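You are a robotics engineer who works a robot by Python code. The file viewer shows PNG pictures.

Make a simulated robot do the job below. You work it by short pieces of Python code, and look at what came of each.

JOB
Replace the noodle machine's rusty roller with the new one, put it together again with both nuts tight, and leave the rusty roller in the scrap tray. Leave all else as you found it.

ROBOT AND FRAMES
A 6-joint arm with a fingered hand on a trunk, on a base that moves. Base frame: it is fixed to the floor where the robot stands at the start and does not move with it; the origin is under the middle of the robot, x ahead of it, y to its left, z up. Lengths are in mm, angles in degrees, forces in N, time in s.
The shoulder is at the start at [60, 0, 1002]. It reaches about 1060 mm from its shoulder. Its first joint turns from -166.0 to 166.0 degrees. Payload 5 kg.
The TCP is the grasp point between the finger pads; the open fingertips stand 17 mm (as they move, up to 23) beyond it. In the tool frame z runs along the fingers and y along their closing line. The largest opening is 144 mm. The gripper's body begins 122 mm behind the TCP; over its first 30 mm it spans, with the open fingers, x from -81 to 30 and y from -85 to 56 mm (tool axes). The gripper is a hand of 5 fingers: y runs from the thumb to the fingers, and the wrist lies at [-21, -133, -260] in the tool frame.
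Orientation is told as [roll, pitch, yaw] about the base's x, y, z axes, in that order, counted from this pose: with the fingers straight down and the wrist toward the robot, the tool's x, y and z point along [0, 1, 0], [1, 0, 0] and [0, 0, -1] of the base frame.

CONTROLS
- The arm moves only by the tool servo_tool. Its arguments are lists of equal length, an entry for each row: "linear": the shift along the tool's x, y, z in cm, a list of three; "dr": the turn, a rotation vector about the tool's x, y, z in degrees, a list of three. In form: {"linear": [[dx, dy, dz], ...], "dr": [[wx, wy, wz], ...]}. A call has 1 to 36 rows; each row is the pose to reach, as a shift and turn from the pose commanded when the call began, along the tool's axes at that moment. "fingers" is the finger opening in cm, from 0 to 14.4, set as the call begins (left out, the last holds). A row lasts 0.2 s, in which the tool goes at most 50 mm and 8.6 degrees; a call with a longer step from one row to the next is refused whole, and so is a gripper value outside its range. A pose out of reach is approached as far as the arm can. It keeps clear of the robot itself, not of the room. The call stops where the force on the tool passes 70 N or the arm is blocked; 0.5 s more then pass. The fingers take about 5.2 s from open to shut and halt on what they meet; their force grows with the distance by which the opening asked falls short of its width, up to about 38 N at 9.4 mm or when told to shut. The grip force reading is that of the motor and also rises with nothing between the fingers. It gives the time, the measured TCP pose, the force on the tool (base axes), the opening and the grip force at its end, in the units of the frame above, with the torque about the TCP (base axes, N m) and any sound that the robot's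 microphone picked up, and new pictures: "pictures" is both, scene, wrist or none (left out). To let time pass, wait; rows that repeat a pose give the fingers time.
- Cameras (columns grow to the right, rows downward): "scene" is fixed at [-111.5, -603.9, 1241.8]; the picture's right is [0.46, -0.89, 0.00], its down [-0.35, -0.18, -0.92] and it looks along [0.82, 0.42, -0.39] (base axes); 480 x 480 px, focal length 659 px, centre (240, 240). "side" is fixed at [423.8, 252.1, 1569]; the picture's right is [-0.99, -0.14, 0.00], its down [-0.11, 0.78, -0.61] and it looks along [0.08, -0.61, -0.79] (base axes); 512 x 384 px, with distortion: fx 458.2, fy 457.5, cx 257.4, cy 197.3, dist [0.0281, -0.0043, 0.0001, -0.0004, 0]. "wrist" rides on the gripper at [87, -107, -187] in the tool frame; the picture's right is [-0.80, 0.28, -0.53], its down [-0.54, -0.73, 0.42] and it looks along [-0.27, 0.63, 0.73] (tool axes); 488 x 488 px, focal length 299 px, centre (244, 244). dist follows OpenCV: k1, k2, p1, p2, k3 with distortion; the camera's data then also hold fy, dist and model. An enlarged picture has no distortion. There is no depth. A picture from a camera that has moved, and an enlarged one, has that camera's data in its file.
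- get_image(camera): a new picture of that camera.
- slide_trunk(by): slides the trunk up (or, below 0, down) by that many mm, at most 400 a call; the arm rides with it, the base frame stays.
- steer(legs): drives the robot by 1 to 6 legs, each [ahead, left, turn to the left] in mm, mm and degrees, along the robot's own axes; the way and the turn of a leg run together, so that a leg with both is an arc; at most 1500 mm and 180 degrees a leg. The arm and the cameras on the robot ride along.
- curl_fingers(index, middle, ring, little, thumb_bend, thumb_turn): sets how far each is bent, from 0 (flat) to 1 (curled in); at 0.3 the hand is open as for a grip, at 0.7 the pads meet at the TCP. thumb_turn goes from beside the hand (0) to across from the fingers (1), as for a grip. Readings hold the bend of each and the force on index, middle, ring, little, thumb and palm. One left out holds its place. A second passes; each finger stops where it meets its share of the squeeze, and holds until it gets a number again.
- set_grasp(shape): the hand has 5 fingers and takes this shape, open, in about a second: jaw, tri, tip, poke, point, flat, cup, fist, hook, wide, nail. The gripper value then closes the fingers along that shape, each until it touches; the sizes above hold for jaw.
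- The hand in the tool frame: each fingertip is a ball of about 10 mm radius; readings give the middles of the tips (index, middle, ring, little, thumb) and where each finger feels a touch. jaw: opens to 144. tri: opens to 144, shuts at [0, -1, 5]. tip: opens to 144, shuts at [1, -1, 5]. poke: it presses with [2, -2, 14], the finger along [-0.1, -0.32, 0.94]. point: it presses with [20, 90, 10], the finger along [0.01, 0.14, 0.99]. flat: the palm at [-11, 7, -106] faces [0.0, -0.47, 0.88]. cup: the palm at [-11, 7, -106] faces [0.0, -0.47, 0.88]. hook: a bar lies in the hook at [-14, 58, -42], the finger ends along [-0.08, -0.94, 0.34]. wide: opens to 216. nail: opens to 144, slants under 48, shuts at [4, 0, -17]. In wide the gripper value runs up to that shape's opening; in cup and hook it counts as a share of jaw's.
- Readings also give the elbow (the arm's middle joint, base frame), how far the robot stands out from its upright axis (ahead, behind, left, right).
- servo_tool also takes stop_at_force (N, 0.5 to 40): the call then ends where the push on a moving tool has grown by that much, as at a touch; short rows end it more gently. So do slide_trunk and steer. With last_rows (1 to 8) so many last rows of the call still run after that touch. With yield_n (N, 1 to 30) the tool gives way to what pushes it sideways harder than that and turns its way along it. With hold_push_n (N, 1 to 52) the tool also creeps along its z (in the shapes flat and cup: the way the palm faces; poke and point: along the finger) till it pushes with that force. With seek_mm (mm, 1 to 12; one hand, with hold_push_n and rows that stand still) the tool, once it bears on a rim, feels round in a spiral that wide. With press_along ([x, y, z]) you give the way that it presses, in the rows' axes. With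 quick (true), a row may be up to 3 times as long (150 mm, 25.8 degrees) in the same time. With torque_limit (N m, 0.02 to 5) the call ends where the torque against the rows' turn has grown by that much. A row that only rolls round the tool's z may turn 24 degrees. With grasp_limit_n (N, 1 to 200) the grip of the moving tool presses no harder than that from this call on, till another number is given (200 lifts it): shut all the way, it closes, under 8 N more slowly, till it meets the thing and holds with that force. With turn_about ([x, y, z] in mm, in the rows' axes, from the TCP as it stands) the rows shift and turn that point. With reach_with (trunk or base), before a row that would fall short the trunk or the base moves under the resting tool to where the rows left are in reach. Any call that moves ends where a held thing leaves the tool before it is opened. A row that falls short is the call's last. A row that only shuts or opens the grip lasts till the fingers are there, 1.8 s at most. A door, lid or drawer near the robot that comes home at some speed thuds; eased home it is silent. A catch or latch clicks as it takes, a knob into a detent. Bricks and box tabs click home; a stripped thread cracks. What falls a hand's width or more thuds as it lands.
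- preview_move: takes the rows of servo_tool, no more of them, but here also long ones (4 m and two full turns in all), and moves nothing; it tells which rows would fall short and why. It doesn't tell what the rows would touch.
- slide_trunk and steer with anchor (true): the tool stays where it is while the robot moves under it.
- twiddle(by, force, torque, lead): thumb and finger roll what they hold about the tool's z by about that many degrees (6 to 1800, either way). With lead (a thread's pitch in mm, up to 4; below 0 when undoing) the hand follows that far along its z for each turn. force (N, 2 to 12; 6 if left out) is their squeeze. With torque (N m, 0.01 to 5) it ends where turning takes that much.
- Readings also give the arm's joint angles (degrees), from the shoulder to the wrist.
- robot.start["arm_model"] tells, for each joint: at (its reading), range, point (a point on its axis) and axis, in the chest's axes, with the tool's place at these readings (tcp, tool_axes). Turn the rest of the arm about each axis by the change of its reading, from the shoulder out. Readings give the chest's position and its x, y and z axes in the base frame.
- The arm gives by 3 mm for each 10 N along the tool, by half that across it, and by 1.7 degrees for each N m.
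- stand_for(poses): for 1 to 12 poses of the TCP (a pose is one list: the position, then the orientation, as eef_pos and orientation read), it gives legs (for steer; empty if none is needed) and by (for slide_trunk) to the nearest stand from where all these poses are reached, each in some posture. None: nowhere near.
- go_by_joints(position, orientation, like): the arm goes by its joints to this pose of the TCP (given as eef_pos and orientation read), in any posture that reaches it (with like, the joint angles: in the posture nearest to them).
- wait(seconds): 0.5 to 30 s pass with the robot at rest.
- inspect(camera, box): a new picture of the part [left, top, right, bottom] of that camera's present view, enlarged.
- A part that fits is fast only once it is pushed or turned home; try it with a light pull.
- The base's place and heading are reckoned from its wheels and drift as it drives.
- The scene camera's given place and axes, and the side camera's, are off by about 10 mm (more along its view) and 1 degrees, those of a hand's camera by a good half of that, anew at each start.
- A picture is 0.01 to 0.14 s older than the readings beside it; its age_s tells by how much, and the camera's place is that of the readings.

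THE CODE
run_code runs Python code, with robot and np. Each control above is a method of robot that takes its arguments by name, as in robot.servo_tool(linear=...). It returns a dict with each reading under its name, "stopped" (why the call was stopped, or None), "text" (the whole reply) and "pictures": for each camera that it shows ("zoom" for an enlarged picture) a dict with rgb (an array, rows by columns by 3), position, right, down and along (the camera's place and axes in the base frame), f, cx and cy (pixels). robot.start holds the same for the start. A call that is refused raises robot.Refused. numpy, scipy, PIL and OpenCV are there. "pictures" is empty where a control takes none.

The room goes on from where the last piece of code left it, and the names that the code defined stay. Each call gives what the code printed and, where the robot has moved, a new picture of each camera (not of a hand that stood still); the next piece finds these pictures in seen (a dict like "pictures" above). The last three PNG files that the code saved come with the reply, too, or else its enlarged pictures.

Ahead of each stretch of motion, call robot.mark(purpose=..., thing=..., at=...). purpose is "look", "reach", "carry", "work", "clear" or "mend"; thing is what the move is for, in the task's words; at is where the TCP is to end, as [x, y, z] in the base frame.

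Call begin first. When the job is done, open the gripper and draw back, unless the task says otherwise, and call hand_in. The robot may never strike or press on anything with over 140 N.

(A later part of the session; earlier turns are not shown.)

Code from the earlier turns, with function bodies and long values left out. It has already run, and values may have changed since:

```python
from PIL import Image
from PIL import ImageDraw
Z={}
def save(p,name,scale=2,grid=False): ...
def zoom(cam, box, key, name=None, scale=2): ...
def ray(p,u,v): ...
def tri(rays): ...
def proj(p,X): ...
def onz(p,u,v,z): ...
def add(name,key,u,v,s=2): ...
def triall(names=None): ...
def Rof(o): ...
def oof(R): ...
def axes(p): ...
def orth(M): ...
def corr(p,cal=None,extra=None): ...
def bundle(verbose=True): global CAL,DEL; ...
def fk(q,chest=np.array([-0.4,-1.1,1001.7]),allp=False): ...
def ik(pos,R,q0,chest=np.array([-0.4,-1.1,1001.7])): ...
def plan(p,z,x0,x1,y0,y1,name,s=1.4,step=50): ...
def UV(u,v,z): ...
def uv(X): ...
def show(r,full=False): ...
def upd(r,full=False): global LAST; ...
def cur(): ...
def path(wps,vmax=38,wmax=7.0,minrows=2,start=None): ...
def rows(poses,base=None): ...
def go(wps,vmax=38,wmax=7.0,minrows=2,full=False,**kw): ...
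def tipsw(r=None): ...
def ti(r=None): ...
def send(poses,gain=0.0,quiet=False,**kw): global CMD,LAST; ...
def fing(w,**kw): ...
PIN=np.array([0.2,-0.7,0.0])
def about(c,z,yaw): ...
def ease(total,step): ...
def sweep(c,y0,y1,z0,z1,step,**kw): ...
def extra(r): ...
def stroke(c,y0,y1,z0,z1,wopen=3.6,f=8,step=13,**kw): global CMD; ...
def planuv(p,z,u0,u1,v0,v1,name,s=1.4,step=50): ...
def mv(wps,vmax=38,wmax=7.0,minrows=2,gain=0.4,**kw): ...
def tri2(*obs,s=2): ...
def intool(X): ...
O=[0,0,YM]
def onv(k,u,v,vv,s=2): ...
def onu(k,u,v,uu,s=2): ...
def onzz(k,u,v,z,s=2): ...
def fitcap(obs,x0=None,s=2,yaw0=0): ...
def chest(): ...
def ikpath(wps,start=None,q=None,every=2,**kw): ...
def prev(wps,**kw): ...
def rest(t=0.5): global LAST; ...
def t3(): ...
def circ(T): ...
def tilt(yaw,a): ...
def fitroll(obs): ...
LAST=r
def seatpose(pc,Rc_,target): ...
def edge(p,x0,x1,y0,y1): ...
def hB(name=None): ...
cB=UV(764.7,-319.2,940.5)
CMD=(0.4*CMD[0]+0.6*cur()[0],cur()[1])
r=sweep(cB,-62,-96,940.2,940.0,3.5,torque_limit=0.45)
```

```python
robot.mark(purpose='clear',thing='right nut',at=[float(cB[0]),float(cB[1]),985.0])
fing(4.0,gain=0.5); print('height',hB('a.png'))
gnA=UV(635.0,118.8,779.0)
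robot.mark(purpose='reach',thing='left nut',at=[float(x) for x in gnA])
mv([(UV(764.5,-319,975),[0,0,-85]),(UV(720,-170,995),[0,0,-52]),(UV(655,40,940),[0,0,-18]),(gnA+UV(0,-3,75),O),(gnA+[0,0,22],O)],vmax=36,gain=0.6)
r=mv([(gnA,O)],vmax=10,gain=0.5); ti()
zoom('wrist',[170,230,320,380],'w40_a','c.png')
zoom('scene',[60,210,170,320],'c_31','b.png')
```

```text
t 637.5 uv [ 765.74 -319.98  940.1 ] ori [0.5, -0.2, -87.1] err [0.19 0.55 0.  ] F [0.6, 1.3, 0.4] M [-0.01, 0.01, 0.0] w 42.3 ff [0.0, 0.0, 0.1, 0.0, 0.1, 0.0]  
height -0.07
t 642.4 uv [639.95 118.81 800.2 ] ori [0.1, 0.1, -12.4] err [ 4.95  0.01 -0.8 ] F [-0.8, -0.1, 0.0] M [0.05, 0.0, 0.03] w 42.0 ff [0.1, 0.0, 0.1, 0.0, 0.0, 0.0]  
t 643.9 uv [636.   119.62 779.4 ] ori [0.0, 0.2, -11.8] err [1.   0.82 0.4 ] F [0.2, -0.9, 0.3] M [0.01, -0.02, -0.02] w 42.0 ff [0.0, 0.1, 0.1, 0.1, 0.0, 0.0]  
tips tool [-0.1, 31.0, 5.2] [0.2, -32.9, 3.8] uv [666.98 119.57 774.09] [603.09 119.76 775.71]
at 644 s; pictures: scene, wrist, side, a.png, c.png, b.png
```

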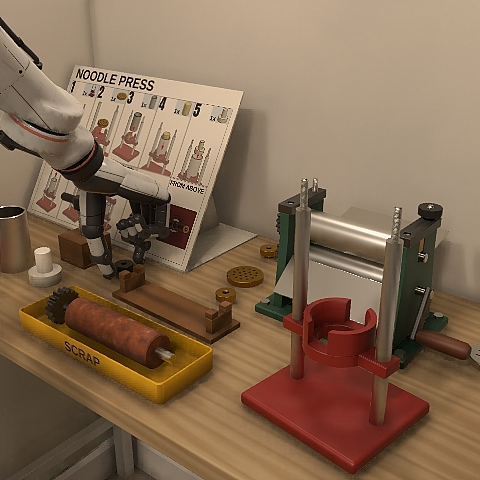

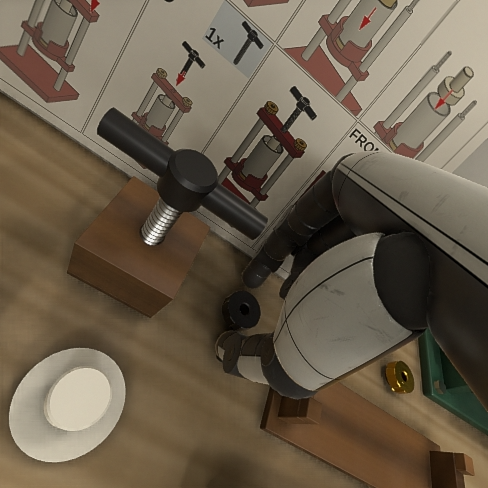

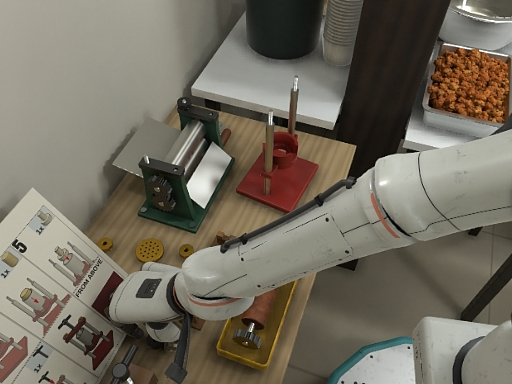

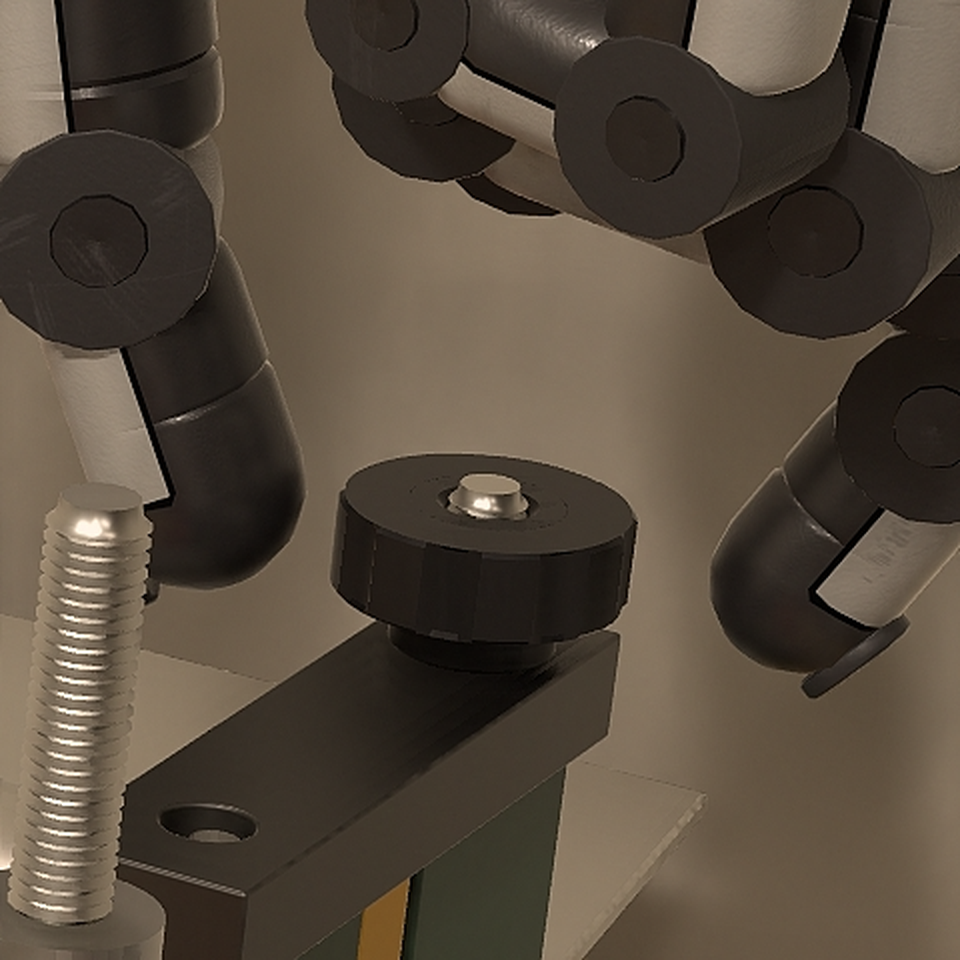

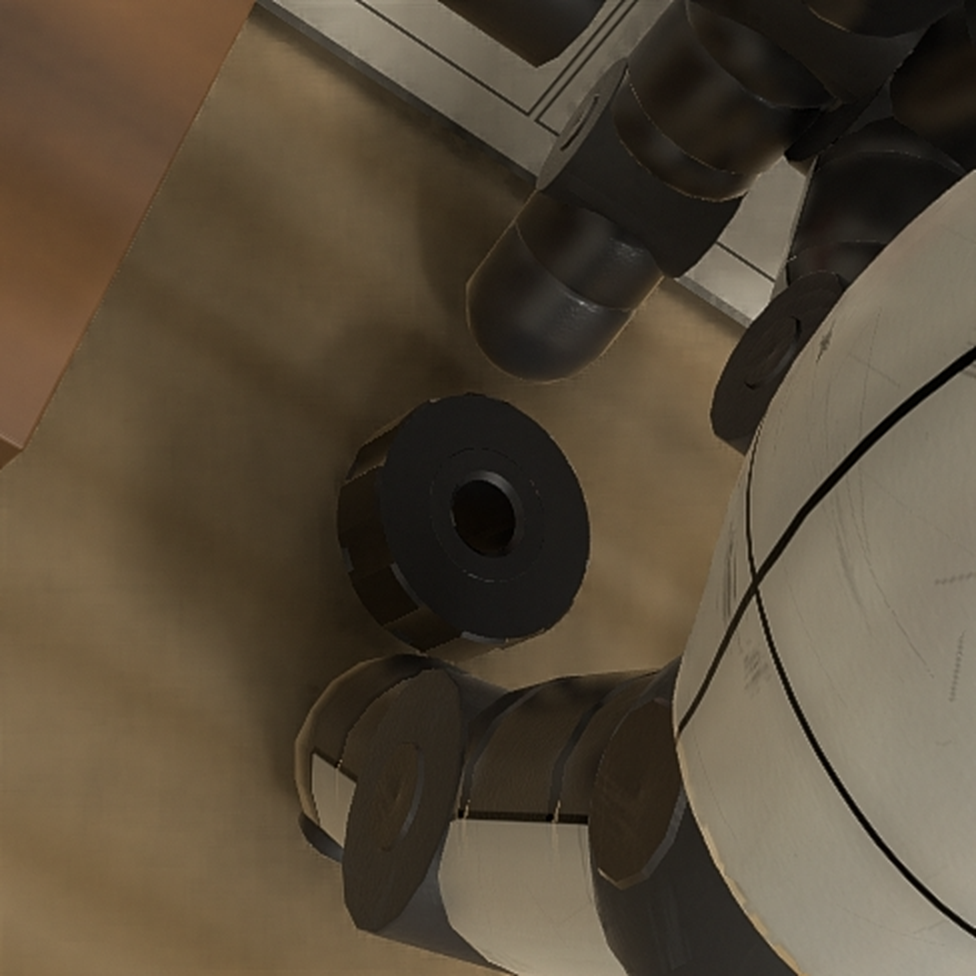

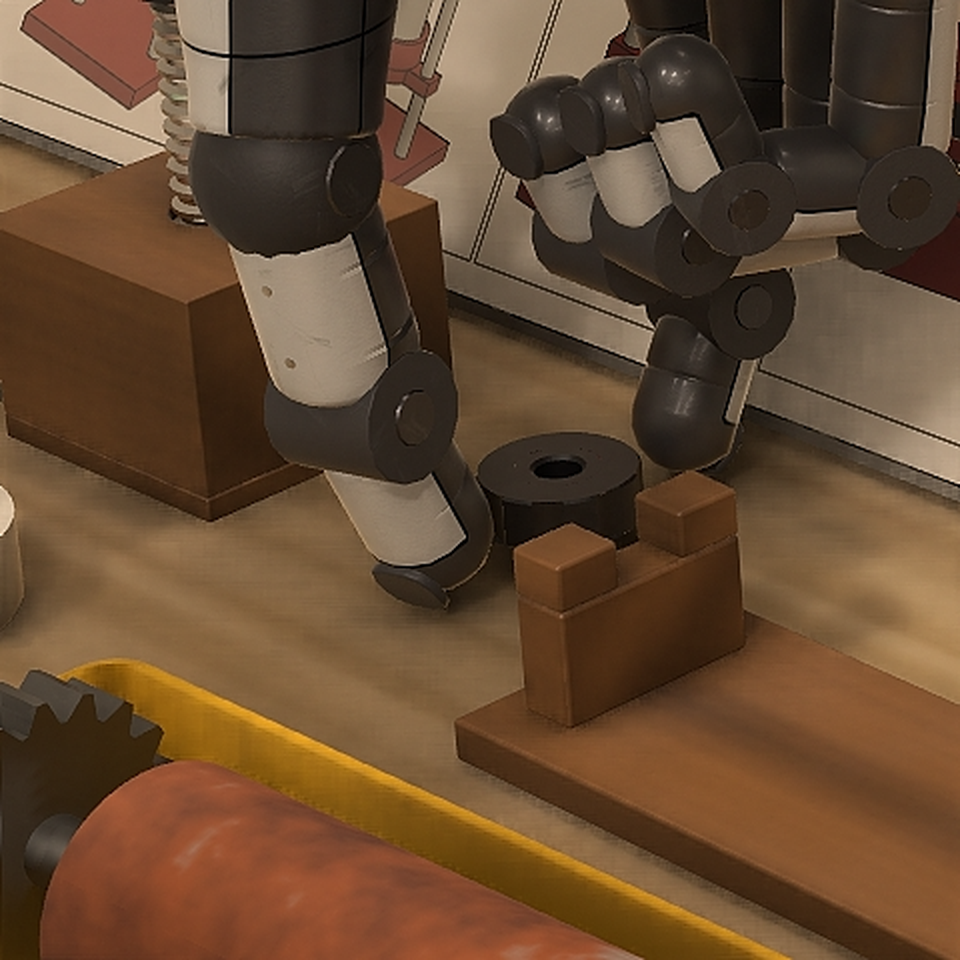

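```python
rel=Z['c_hB']
hs=[];ims=[]
for i in range(6):
    hs.append(hB()); ims.append(np.asarray(Z['c_hB']['rgb']).astype(float))
print(hs)
def crop(a,x0=155,y0=215): return np.clip((np.asarray(a).astype(float)[y0:y0+135,x0:x0+175]/255)**0.6*300,0,255).astype(np.uint8)
tiles=[crop(Z['c_1b']['rgb'],185,35),crop(Z['c_prev']['rgb']),crop(rel['rgb']),crop(np.mean(ims,0))]
im=np.vstack([np.hstack(tiles[:2]),np.hstack(tiles[2:])])
Image.fromarray(im).resize((1400,1080),Image.LANCZOS).save('a.png')
```

```text
[np.float64(-0.08), np.float64(-0.08), np.float64(-0.08), np.float64(-0.08), np.float64(-0.08), np.float64(-0.08)]
at 644 s; pictures: a.png
```

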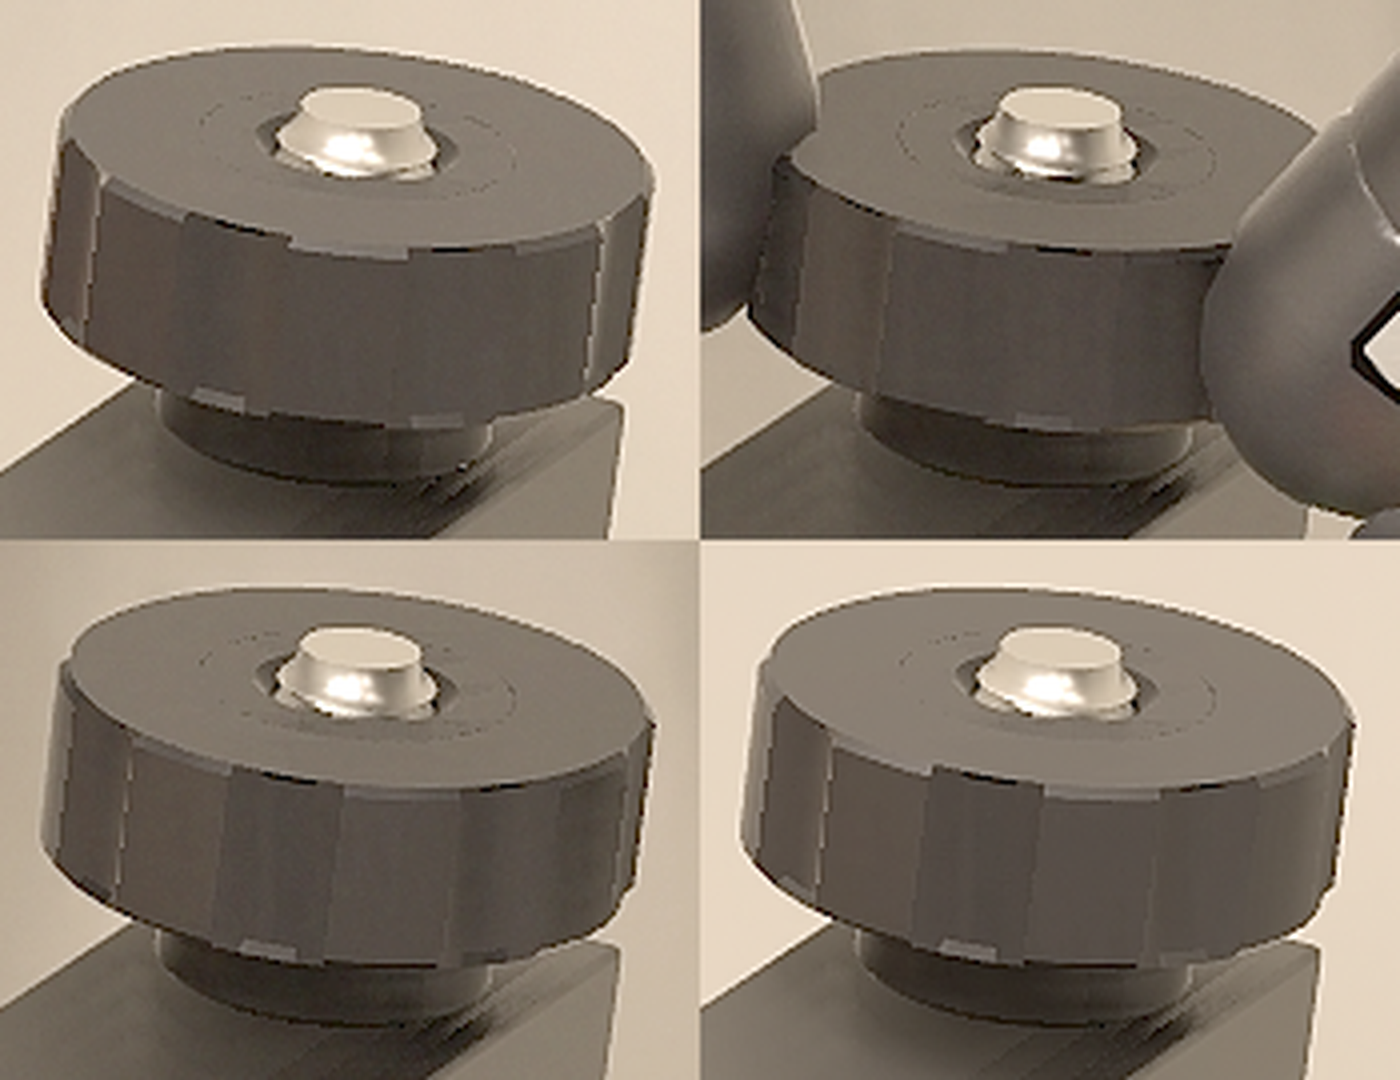

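```python
_send=send
TXT=[]
def send(*a,**k):
    r=_send(*a,**k); TXT.append(r['text'])
    ex={kk:v for kk,v in extra(r).items() if kk!='touch' and not kk.startswith('joints allow') and not kk.startswith('stopped')}
    if ex: print('   EXTRA',ex)
    return r
r=send([(UV(635.5,119.3,778.4),Rof(O))]*6,fingers=0,grasp_limit_n=8,gain=0.3); ti(); print(extra(r))
assert 19<r['width']<30 and r['finger forces'][0]>3
cA=UV(765.0,-148.8,940.5)
pH,RH=about(cA,962,55)
robot.mark(purpose='carry',thing='left nut',at=[float(pH[0]),float(pH[1]),944.0])
wp=[(gnA+UV(0,-3,70),O),(UV(655,40,950),[0,0,-2]),(UV(725,-95,992),[0,0,32]),(pH+UV(-2,3,20),[0,0,52]),(pH,RH)]
prev(wp,vmax=34)
mv(wp,vmax=34,gain=0.6); ti()
zoom('side',[105,115,185,175],'s_32','a.png')
zoom('scene',[280,130,360,210],'c_32','b.png')
zoom('wrist',[170,230,320,380],'w41_a','c.png')
```

```text
t 645.5 uv [637.28 119.38 778.8 ] ori [-0.3, -0.1, -11.9] err [1.78 0.08 0.4 ] F [0.9, -0.1, -0.3] M [0.05, -0.01, -0.01] w 26.5 ff [6.4, 0.1, 0.0, 0.0, 6.6, 0.0]  
tips tool [0.8, 22.7, 6.1] [0.1, -22.3, 4.0] uv [659.99 120.14 772.74] [614.99 119.45 774.76]
{'touch': [[-0.5, 16.0, 4.8], None, None, None, [1.8, -13.9, 4.6]], "joints allow a turn about the tool's z of": [210.0, 0.0]}
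every row is in reach
fingertips at the last pose, as now bent (base frame): [[730.0, -283.0, 956.0], [724.0, -314.0, 1037.0], [740.0, -331.0, 1048.0], [753.0, -340.0, 1056.0], [704.0, -322.0, 958.0]]
t 650.2 uv [ 765.63 -147.8   962.9 ] ori [-0.3, -0.2, 55.0] err [0.17 0.43 0.9 ] F [0.0, -0.1, 0.3] M [0.01, 0.01, 0.02] w 26.1 ff [6.3, 0.1, 0.0, 0.0, 6.5, 0.0]  
tips tool [-0.3, 22.9, 6.5] [-0.6, -21.3, 4.4] uv [ 774.93 -126.85  956.48] [ 757.85 -167.62  958.43]
at 650 s; pictures: scene, wrist, side, a.png, b.png, c.png
```

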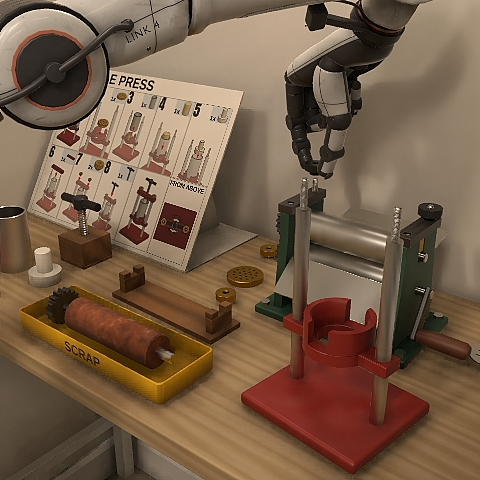

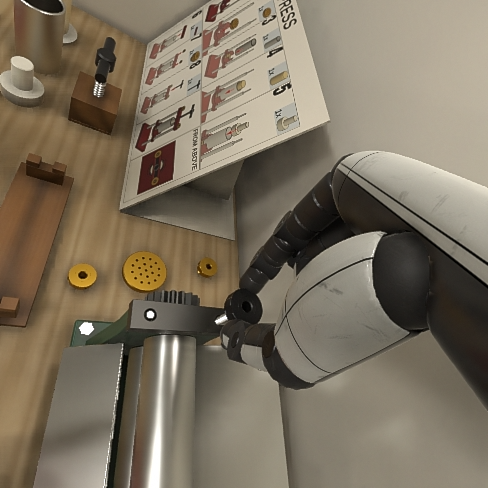

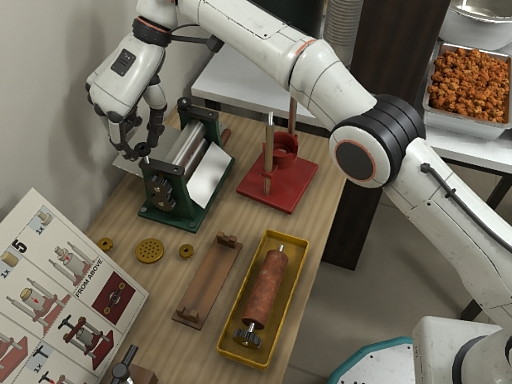

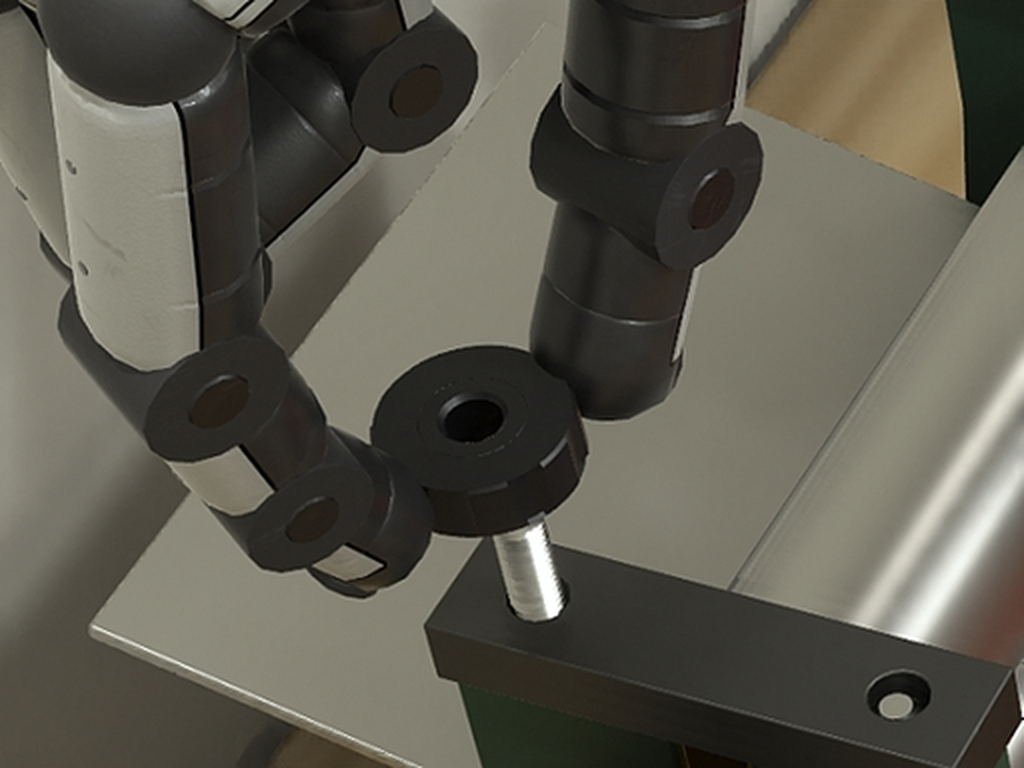

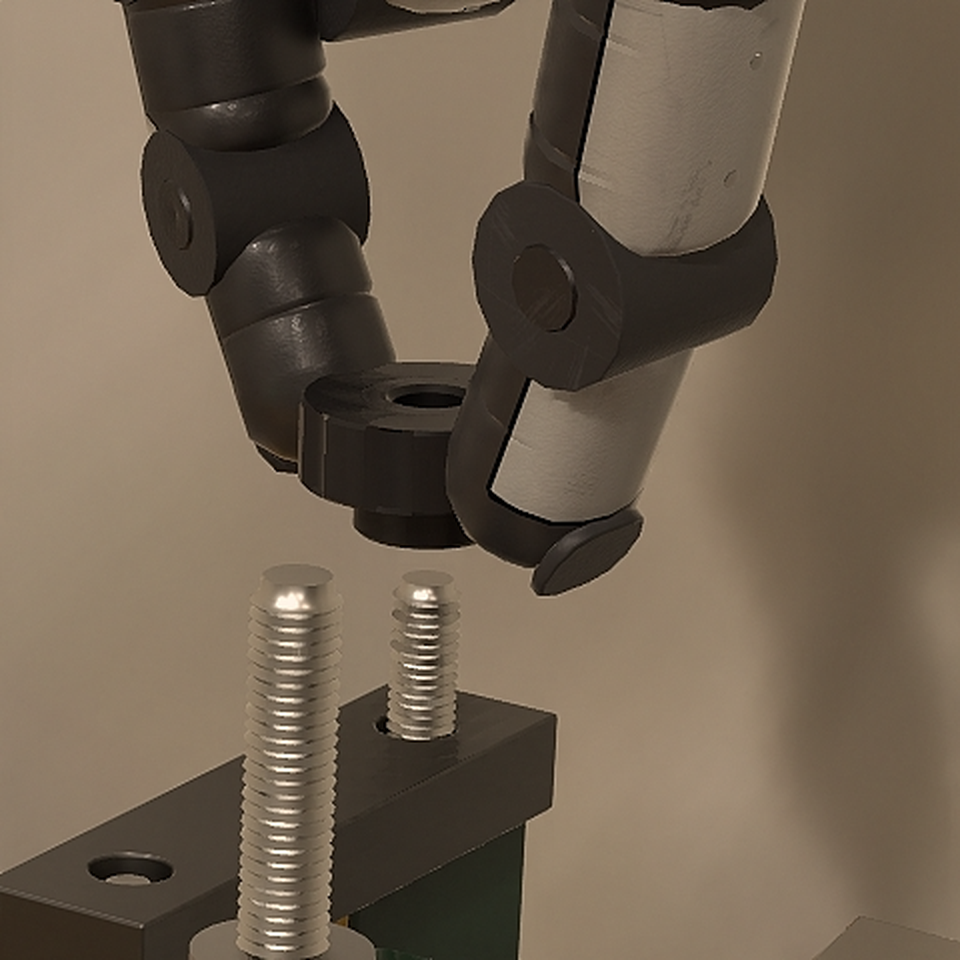

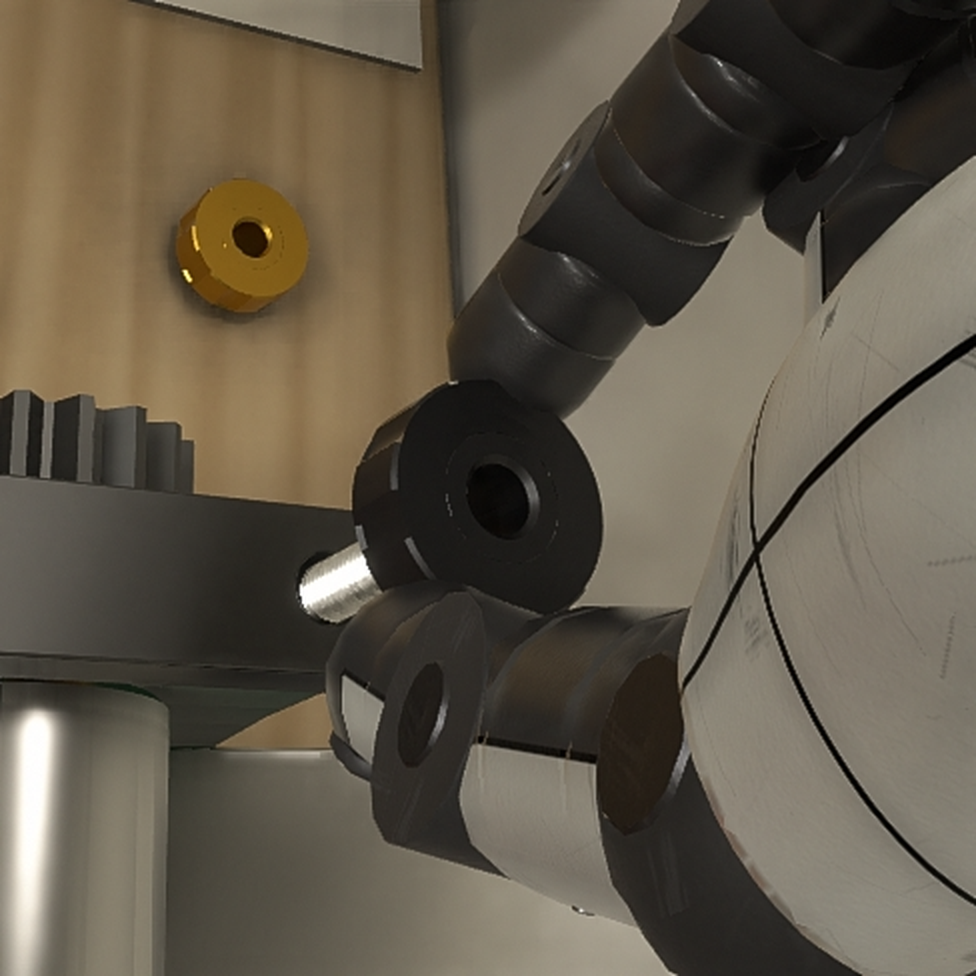

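```python
X,e=tri2(('s_32',472,417),('c_32',428,395)); print('nut top',uv(X),e,intool(X))
S_,e=tri2(('s_22',282,61),('c_32',427,577)); print('stud',uv(S_),e)
d=S_-X; d[2]=0; print(uv(d))
p,R=cur(); CMD=(0.3*CMD[0]+0.7*p,R)
pS=p+d
r=send([(np.array([pS[0],pS[1],z]),Rof([0,0,55])) for z in (961.5,960,958.7,957.5,956.5,955.5,954,952,950,948,946,944.5,943,941.5,940,938.5)],stop_at_force=3); ti()
zoom('side',[105,115,185,175],'s_33','a.png')
zoom('scene',[280,140,360,220],'c_33','b.png')
```

```text
nut top [ 766.86 -146.55  961.89] [0.15 0.15] [-0.63  1.63  1.02]
stud [ 765.07 -148.43  940.56] [0.13 0.13]
[-1.79 -1.88  0.  ]
t 653.3 uv [ 763.2  -149.85  944.3 ] ori [0.0, 0.0, 55.0] err [0. 0. 0.] F [2.9, 0.5, 0.0] M [0.02, -0.06, 0.0] w 26.9 ff [7.6, 0.1, 0.0, 0.1, 5.9, 0.0] stopped in row 13: the force on the tool changed by as much as was asked; the commanded pose now lies on the row's line, as far along as the tool got 
tips tool [0.5, 22.8, 4.9] [-0.6, -21.8, 4.3] uv [ 771.69 -128.68  939.4 ] [ 755.2  -170.13  940.  ]
at 653 s; pictures: scene, wrist, side, a.png, b.png
```

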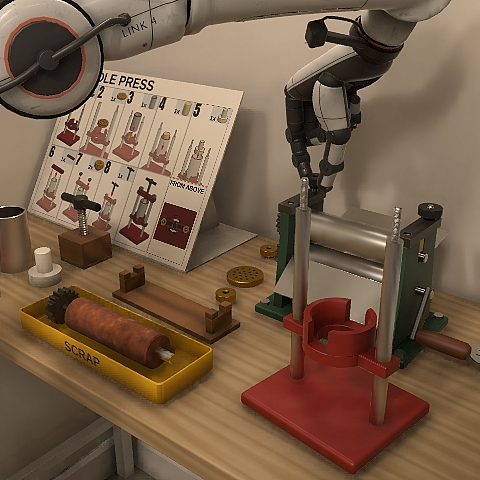

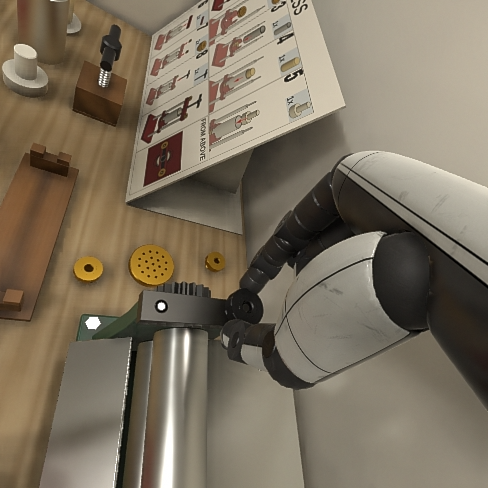

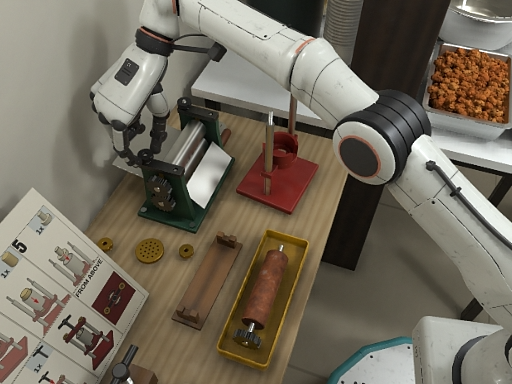

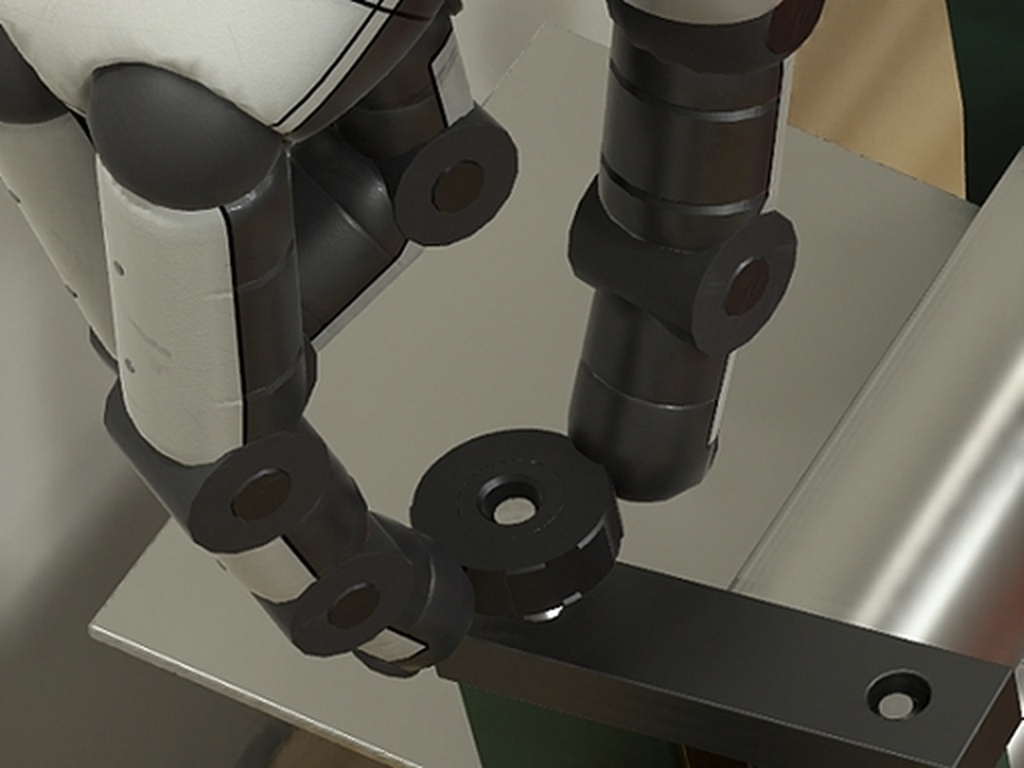

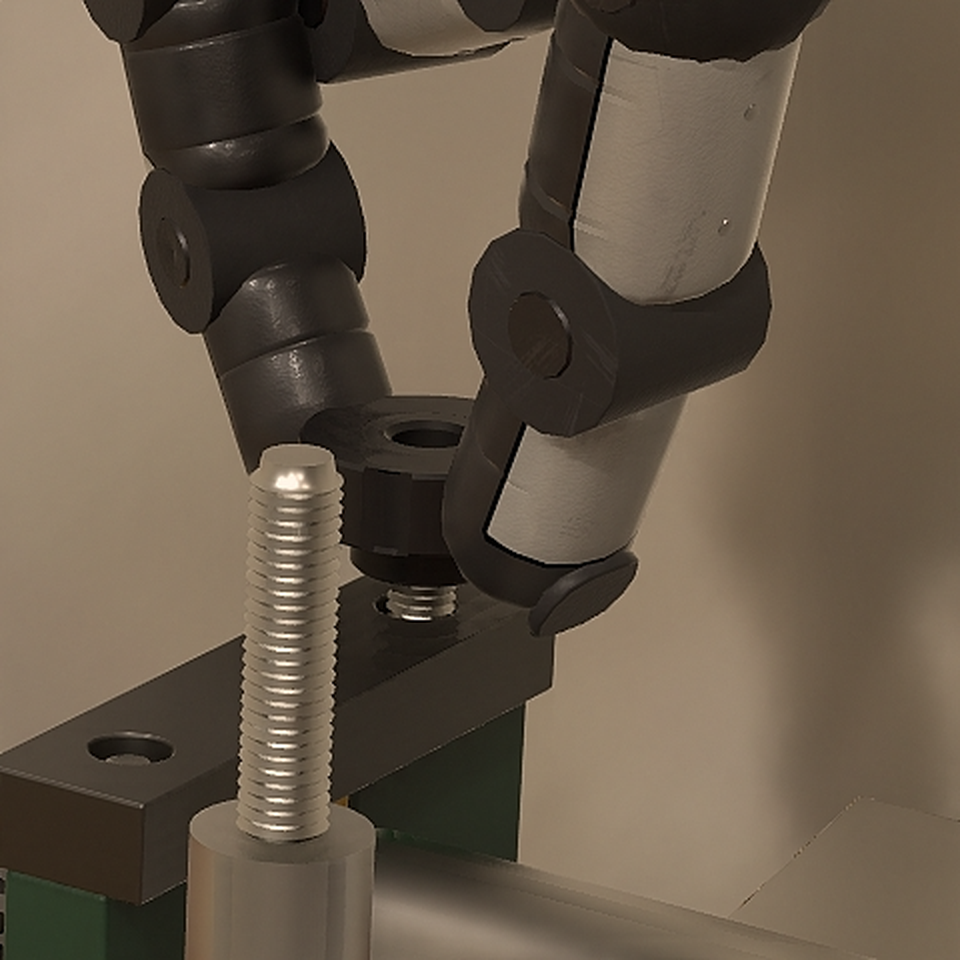

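```python
refA=(110+edge(Z['c_1'],233,247,275,293)*110/480-140)*6
q=corr(Z['c_33']); kA=-(proj(q,cA+[0,0,1])-proj(q,cA))[1]; print(refA,kA)
def hA(name=None):
    p=zoom('scene',[280,140,360,220],'c_hA',name); return round((refA-edge(p,202,222,186,223))/kA,2)
print('start',hA())
robot.mark(purpose='work',thing='left nut',at=[float(cA[0]),float(cA[1]),940.0])
off=cur()[1].T@(np.array([cA[0],cA[1],cur()[0][2]])-cur()[0]); print(off)
PIN0=PIN.copy(); PIN=0.5*(PIN0+off*[1,1,0])
r=sweep(cA,55,-105,943.8,942.3,12,gain=0.3); PIN=PIN0
h=hA('b.png'); print('height',h)
for i in range(9):
    if h<0.5: break
    z=max(941.3,939.0+h)
    r=stroke(cA,55,-105,z,z-0.7,wopen=3.5); h0=h; h=hA('b.png'); print('height',h)
    if h0-h<0.3: break
```

```text
217.6791327124563 4.114894254659475
start 4.82
[-1.25  1.67  0.  ]
t 656.8 uv [ 765.66 -146.47  943.6 ] ori [0.0, 0.0, -104.9] err [0.11 1.88 1.3 ] F [2.5, -0.7, 1.1] M [-0.02, -0.04, -0.01] w 27.5 ff [7.2, 0.0, 0.0, 0.0, 6.2, 0.0]  
height 4.29
t 663.4 uv [ 765.38 -148.57  943.8 ] ori [0.1, 0.0, 54.6] err [-0.07 -0.33  0.51] F [1.2, 1.1, -0.2] M [0.03, -0.03, -0.02] w 25.4 ff [7.6, 0.0, 0.0, 0.0, 5.6, 0.0]  
t 667.0 uv [ 763.27 -151.16  943.5 ] ori [0.0, -0.4, -104.7] err [-1.49 -1.67  0.91] F [0.0, 1.7, 1.1] M [-0.04, -0.02, 0.02] w 26.3 ff [5.3, 0.0, 0.1, 0.0, 6.9, 0.0]  
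height 3.82
t 673.0 uv [ 766.35 -149.28  941.6 ] ori [0.2, -0.1, 54.9] err [ 0.89 -1.05 -1.22] F [1.2, 0.7, 0.0] M [-0.01, 0.02, 0.05] w 25.3 ff [5.4, 0.0, 0.0, 0.0, 4.8, 0.1]  
t 676.7 uv [ 764.71 -150.24  941.3 ] ori [-0.1, -0.2, -104.8] err [-0.05 -0.75 -0.82] F [1.7, 1.0, 0.0] M [0.0, -0.01, -0.04] w 25.6 ff [6.3, 0.0, 0.1, 0.1, 6.9, 0.0]  
height 0.17
at 677 s; pictures: scene, wrist, side, b.png
```

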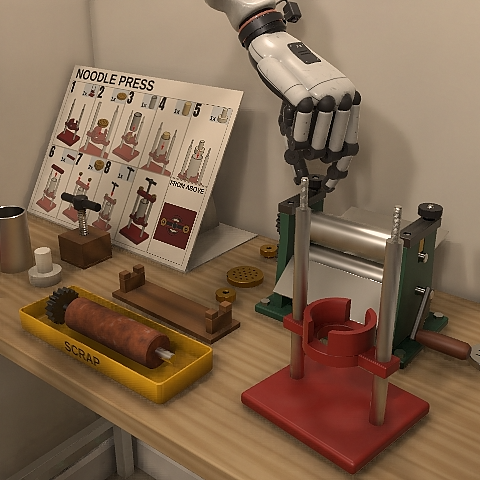

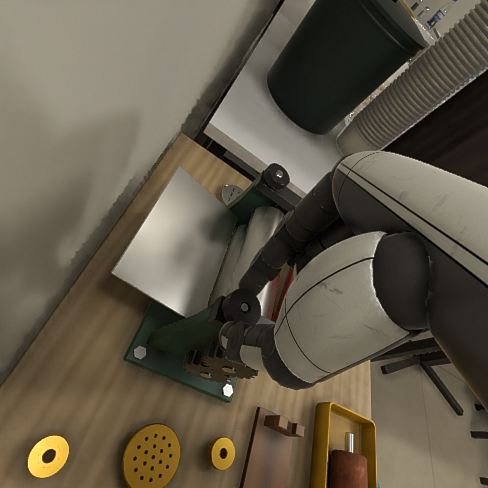

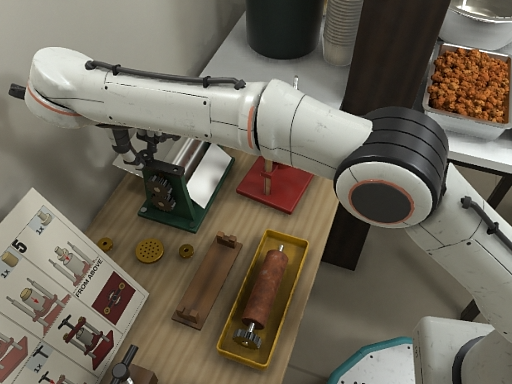

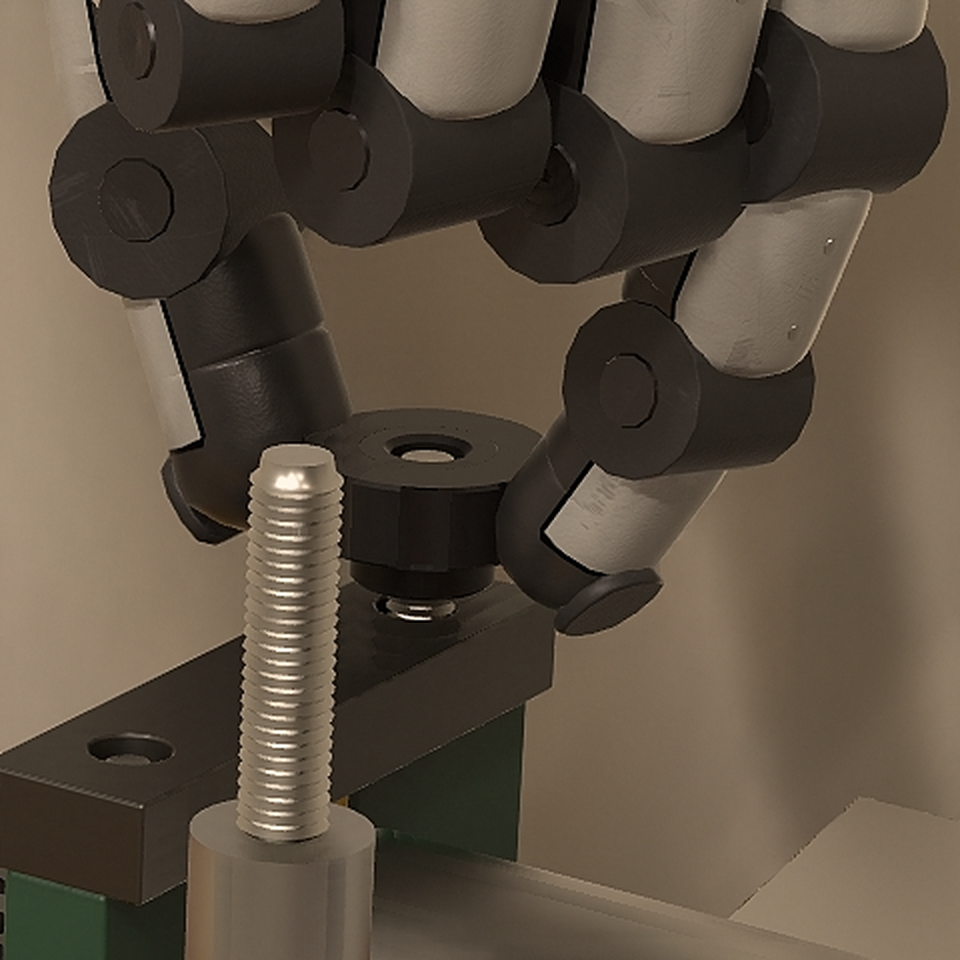

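```python
def hA(name=None):
    p=zoom('scene',[280,140,360,220],'c_hA',name)
    g=np.asarray(p['rgb']).astype(float).mean(2)[186:226,202:222].mean(1)
    i=186+int(np.argmax(g<0.78*g[:4].mean()))
    return round((refA-edge(p,202,222,i-4,i+4))/kA,2)
h=hA(); print(h)
for i in range(7):
    if h<0.42: break
    z=max(941.3,939.0+h)
    r=stroke(cA,55,-105,z,z-0.7,wopen=3.5); h0=h; h=hA('b.png'); print('height',h)
    if h0-h<0.3: break
```

```text
3.3
t 683.2 uv [ 765.69 -149.53  942.3 ] ori [0.0, -0.2, 54.8] err [ 0.23 -1.29  0.  ] F [-0.8, 0.5, 1.0] M [0.01, -0.01, -0.02] w 25.2 ff [6.9, 0.1, 0.0, 0.0, 6.6, 0.0]  
t 686.6 uv [ 765.49 -149.06  942.3 ] ori [0.2, 0.1, -105.0] err [0.72 0.43 0.7 ] F [1.8, 0.5, -0.2] M [0.01, -0.02, 0.0] w 25.9 ff [5.8, 0.0, 0.1, 0.0, 6.7, 0.0]  
height 2.73
t 693.4 uv [ 764.46 -146.62  941.6 ] ori [0.0, 0.0, 55.1] err [-1.    1.62 -0.13] F [-2.3, 1.4, 0.1] M [-0.01, -0.01, 0.01] w 24.2 ff [6.2, 0.0, 0.1, 0.0, 5.6, 0.0]  
t 696.8 uv [ 765.46 -150.39  941.6 ] ori [0.1, 0.0, -105.3] err [ 0.7  -0.9   0.57] F [5.3, -3.7, 0.1] M [-0.02, -0.01, 0.03] w 24.9 ff [7.9, 0.1, 0.0, 0.1, 5.4, 0.0]  
height 2.11
t 704.4 uv [ 765.44 -147.84  940.1 ] ori [0.3, -0.1, 54.7] err [-0.02  0.39 -1.2 ] F [2.1, -0.2, 0.1] M [0.0, 0.04, -0.03] w 24.3 ff [7.7, 0.0, 0.0, 0.0, 6.5, 0.0]  
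t 707.7 uv [ 763.79 -149.72  941.2 ] ori [0.0, 0.0, -105.0] err [-0.97 -0.23  0.6 ] F [1.0, 0.7, 0.0] M [-0.01, 0.0, 0.04] w 22.6 ff [6.9, 0.1, 0.0, 0.1, 7.4, 0.0]  
height 1.62
t 713.7 uv [ 764.62 -148.83  939.7 ] ori [0.1, -0.1, 55.2] err [-0.84 -0.6  -1.6 ] F [0.5, 0.8, -0.4] M [-0.01, -0.02, 0.03] w 22.2 ff [8.3, 0.0, 0.0, 0.0, 7.4, 0.0]  
t 717.6 uv [ 764.92 -149.28  938.8 ] ori [-0.4, 0.0, -105.0] err [ 0.16  0.21 -1.8 ] F [0.9, -1.3, -0.9] M [0.01, 0.03, 0.05] w 22.2 ff [7.6, 0.1, 0.0, 0.0, 6.5, 0.1]  
height 1.14
t 725.1 uv [ 765.82 -149.19  941.9 ] ori [0.0, 0.1, 54.9] err [ 0.36 -0.96  0.6 ] F [0.5, -3.1, -0.2] M [0.01, -0.01, -0.04] w 25.4 ff [5.7, 0.0, 0.0, 0.0, 7.3, 0.0]  
t 728.6 uv [ 765.81 -148.17  941.7 ] ori [-0.1, -0.1, -105.0] err [1.05 1.32 1.1 ] F [0.9, -0.9, 0.7] M [-0.02, 0.0, 0.03] w 24.5 ff [6.3, 0.0, 0.1, 0.0, 5.8, 0.1]  
height 0.58
t 736.0 uv [ 765.13 -146.37  941.7 ] ori [0.0, 0.1, 54.9] err [-0.33  1.86  0.4 ] F [0.2, 0.8, 0.5] M [0.0, 0.0, 0.02] w 22.7 ff [4.4, 0.0, 0.0, 0.0, 3.4, 0.1]  
t 739.3 uv [ 764.08 -149.66  940.5 ] ori [0.3, 0.0, -105.0] err [-0.68 -0.17 -0.1 ] F [3.9, -3.2, 0.1] M [-0.05, -0.05, 0.01] w 21.3 ff [8.9, 0.0, 0.1, 0.0, 6.4, 0.0]  
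height -0.01
at 739 s; pictures: scene, wrist, side, b.png
```

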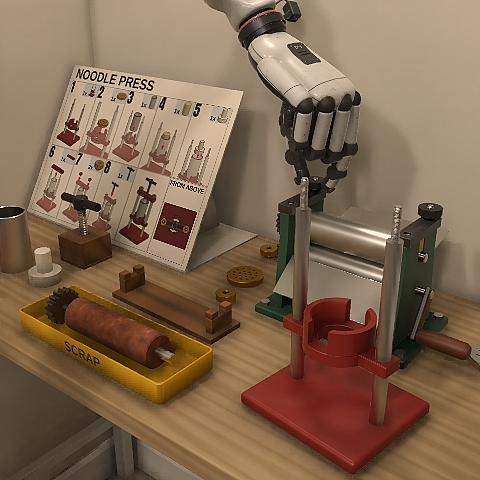

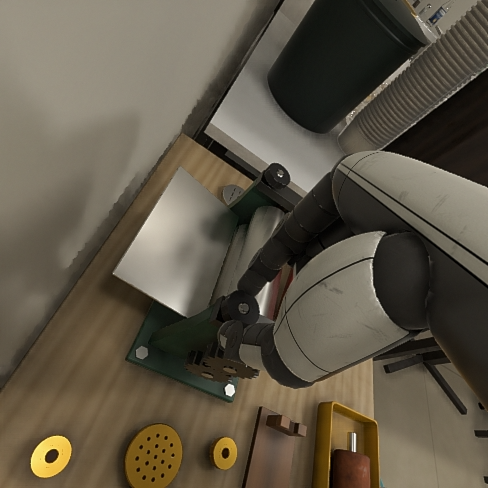

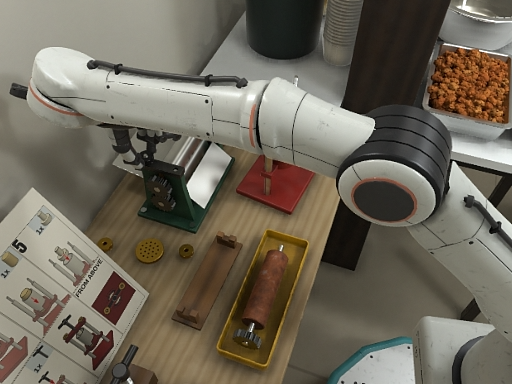

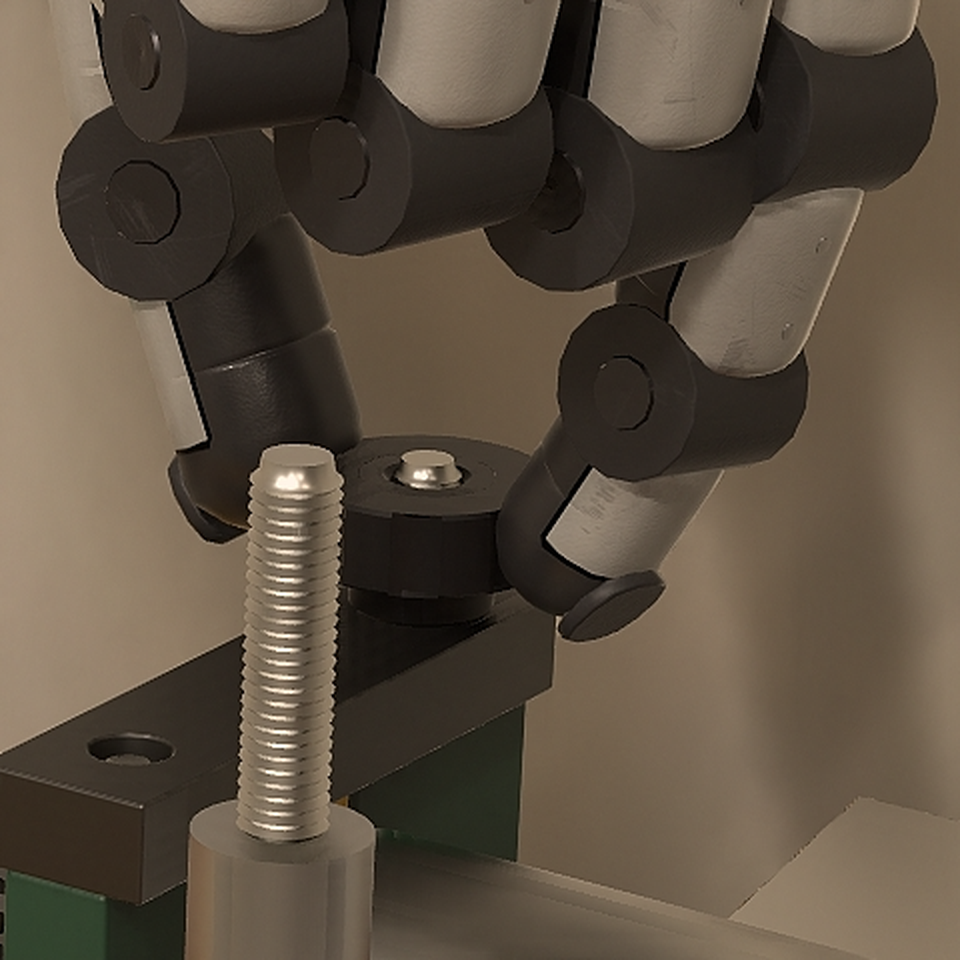

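```python
TL=[]
def snapA(tag):
    h=hA(); a=np.asarray(Z['c_hA']['rgb']).astype(float)[205:325,140:300]
    im=Image.fromarray(np.clip((a/255)**0.6*330,0,255).astype(np.uint8)).resize((640,480),Image.LANCZOS); ImageDraw.Draw(im).text((5,5),f'{tag} h={h}',fill=(255,0,0)); TL.append(np.asarray(im)); print(tag,'height',h)
def tiles(name,L):
    L=L+[np.zeros_like(L[0])]*(len(L)%2); Image.fromarray(np.vstack([np.hstack(L[i:i+2]) for i in range(0,len(L),2)])).save(name)
snapA('before')
r=stroke(cA,0,-105,940.6,939.8,wopen=3.5,f=30,step=4.5,torque_limit=0.3); print(r['text']); snapA('torqued')
r=rest(1.0); snapA('held')
r=fing(3.6); print(extra(r)); snapA('released')
tiles('a.png',TL)
```

```text
before height -0.01
t 745.6 uv [ 765.68 -148.51  940.2 ] ori [-0.1, -0.2, -0.1] err [-0.05  0.35 -0.4 ] F [-0.6, 0.4, -0.5] M [0.0, 0.02, 0.0] w 21.5 ff [27.1, 0.0, 0.0, 0.0, 27.8, 0.0]  
t 751.6 uv [ 762.38 -149.81  940.1 ] ori [0.3, -0.3, -94.5] err [0. 0. 0.] F [-3.1, 2.7, 0.1] M [0.03, 0.02, 0.33] w 20.7 ff [28.1, 0.1, 0.1, 0.0, 30.7, 0.0] stopped in row 23: the torque grew by the amount asked; the commanded pose is now the measured one 
time: 751.6
eef_pos: [715.1, -303.8, 940.1]
orientation: [0.3, -0.3, -94.5]
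wrist_force: [-3.1, 2.7, 0.1]
moment: [0.03, 0.02, 0.33]
width: 20.7
grip_force: 30.1
shape: tip
bend: [0.64, 1.0, 1.0, 1.0, 0.64, 1.0]
finger forces: [28.1, 0.1, 0.1, 0.0, 30.7, 0.0]
fingertips: [[4.9, 20.4, 5.1], [-11.9, -2.6, -84.2], [-35.1, -6.5, -92.5], [-52.2, -8.7, -100.2], [0.8, -22.9, 3.5]]
touch: [[3.7, 13.5, 4.3], -, -, -, [2.3, -13.6, 3.4]]
joint angles: [14.6, 39.4, 0.0, 63.2, -63.9, 87.5, 64.4]
elbow: [304.5, -63.5, 1252.7]
joints allow a turn about the tool's z of: [30.0, -150.0]
trunk travel left (down, up): [-412.0, 178.0]
robot x, y, heading: [-2.4, 0.4, 0.4]
stands out: [830.0, 319.0, 319.0, 364.0]
chest position: [2.1, 0.9, 1003.6]
chest axes: [[1.0, -0.0001, -0.0013], [0.0001, 1.0, 0.0001], [0.0013, -0.0001, 1.0]]
stopped in row 23: the torque grew by the amount asked; the commanded pose is now the measured one
torqued height -0.22
rest uv [ 762.12 -149.56  940.1 ] [0.3, -0.3, -94.4] F [-3.85, 2.73, -0.06] M [0.02, -0.01, 0.39] w 21.3 [29.8, 0.0, 0.1, 0.0, 32.6, 0.0]
held height -0.22
t 755.6 uv [ 761.52 -148.67  939.9 ] ori [0.1, -0.6, -93.2] err [-0.86  1.15 -0.2 ] F [-0.5, -0.2, 0.7] M [0.03, -0.01, 0.0] w 36.6 ff [0.0, 0.1, 0.0, 0.1, 0.0, 0.1]  
{"joints allow a turn about the tool's z of": [30.0, -150.0]}
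released height -0.08
at 756 s; pictures: scene, wrist, side, a.png
```

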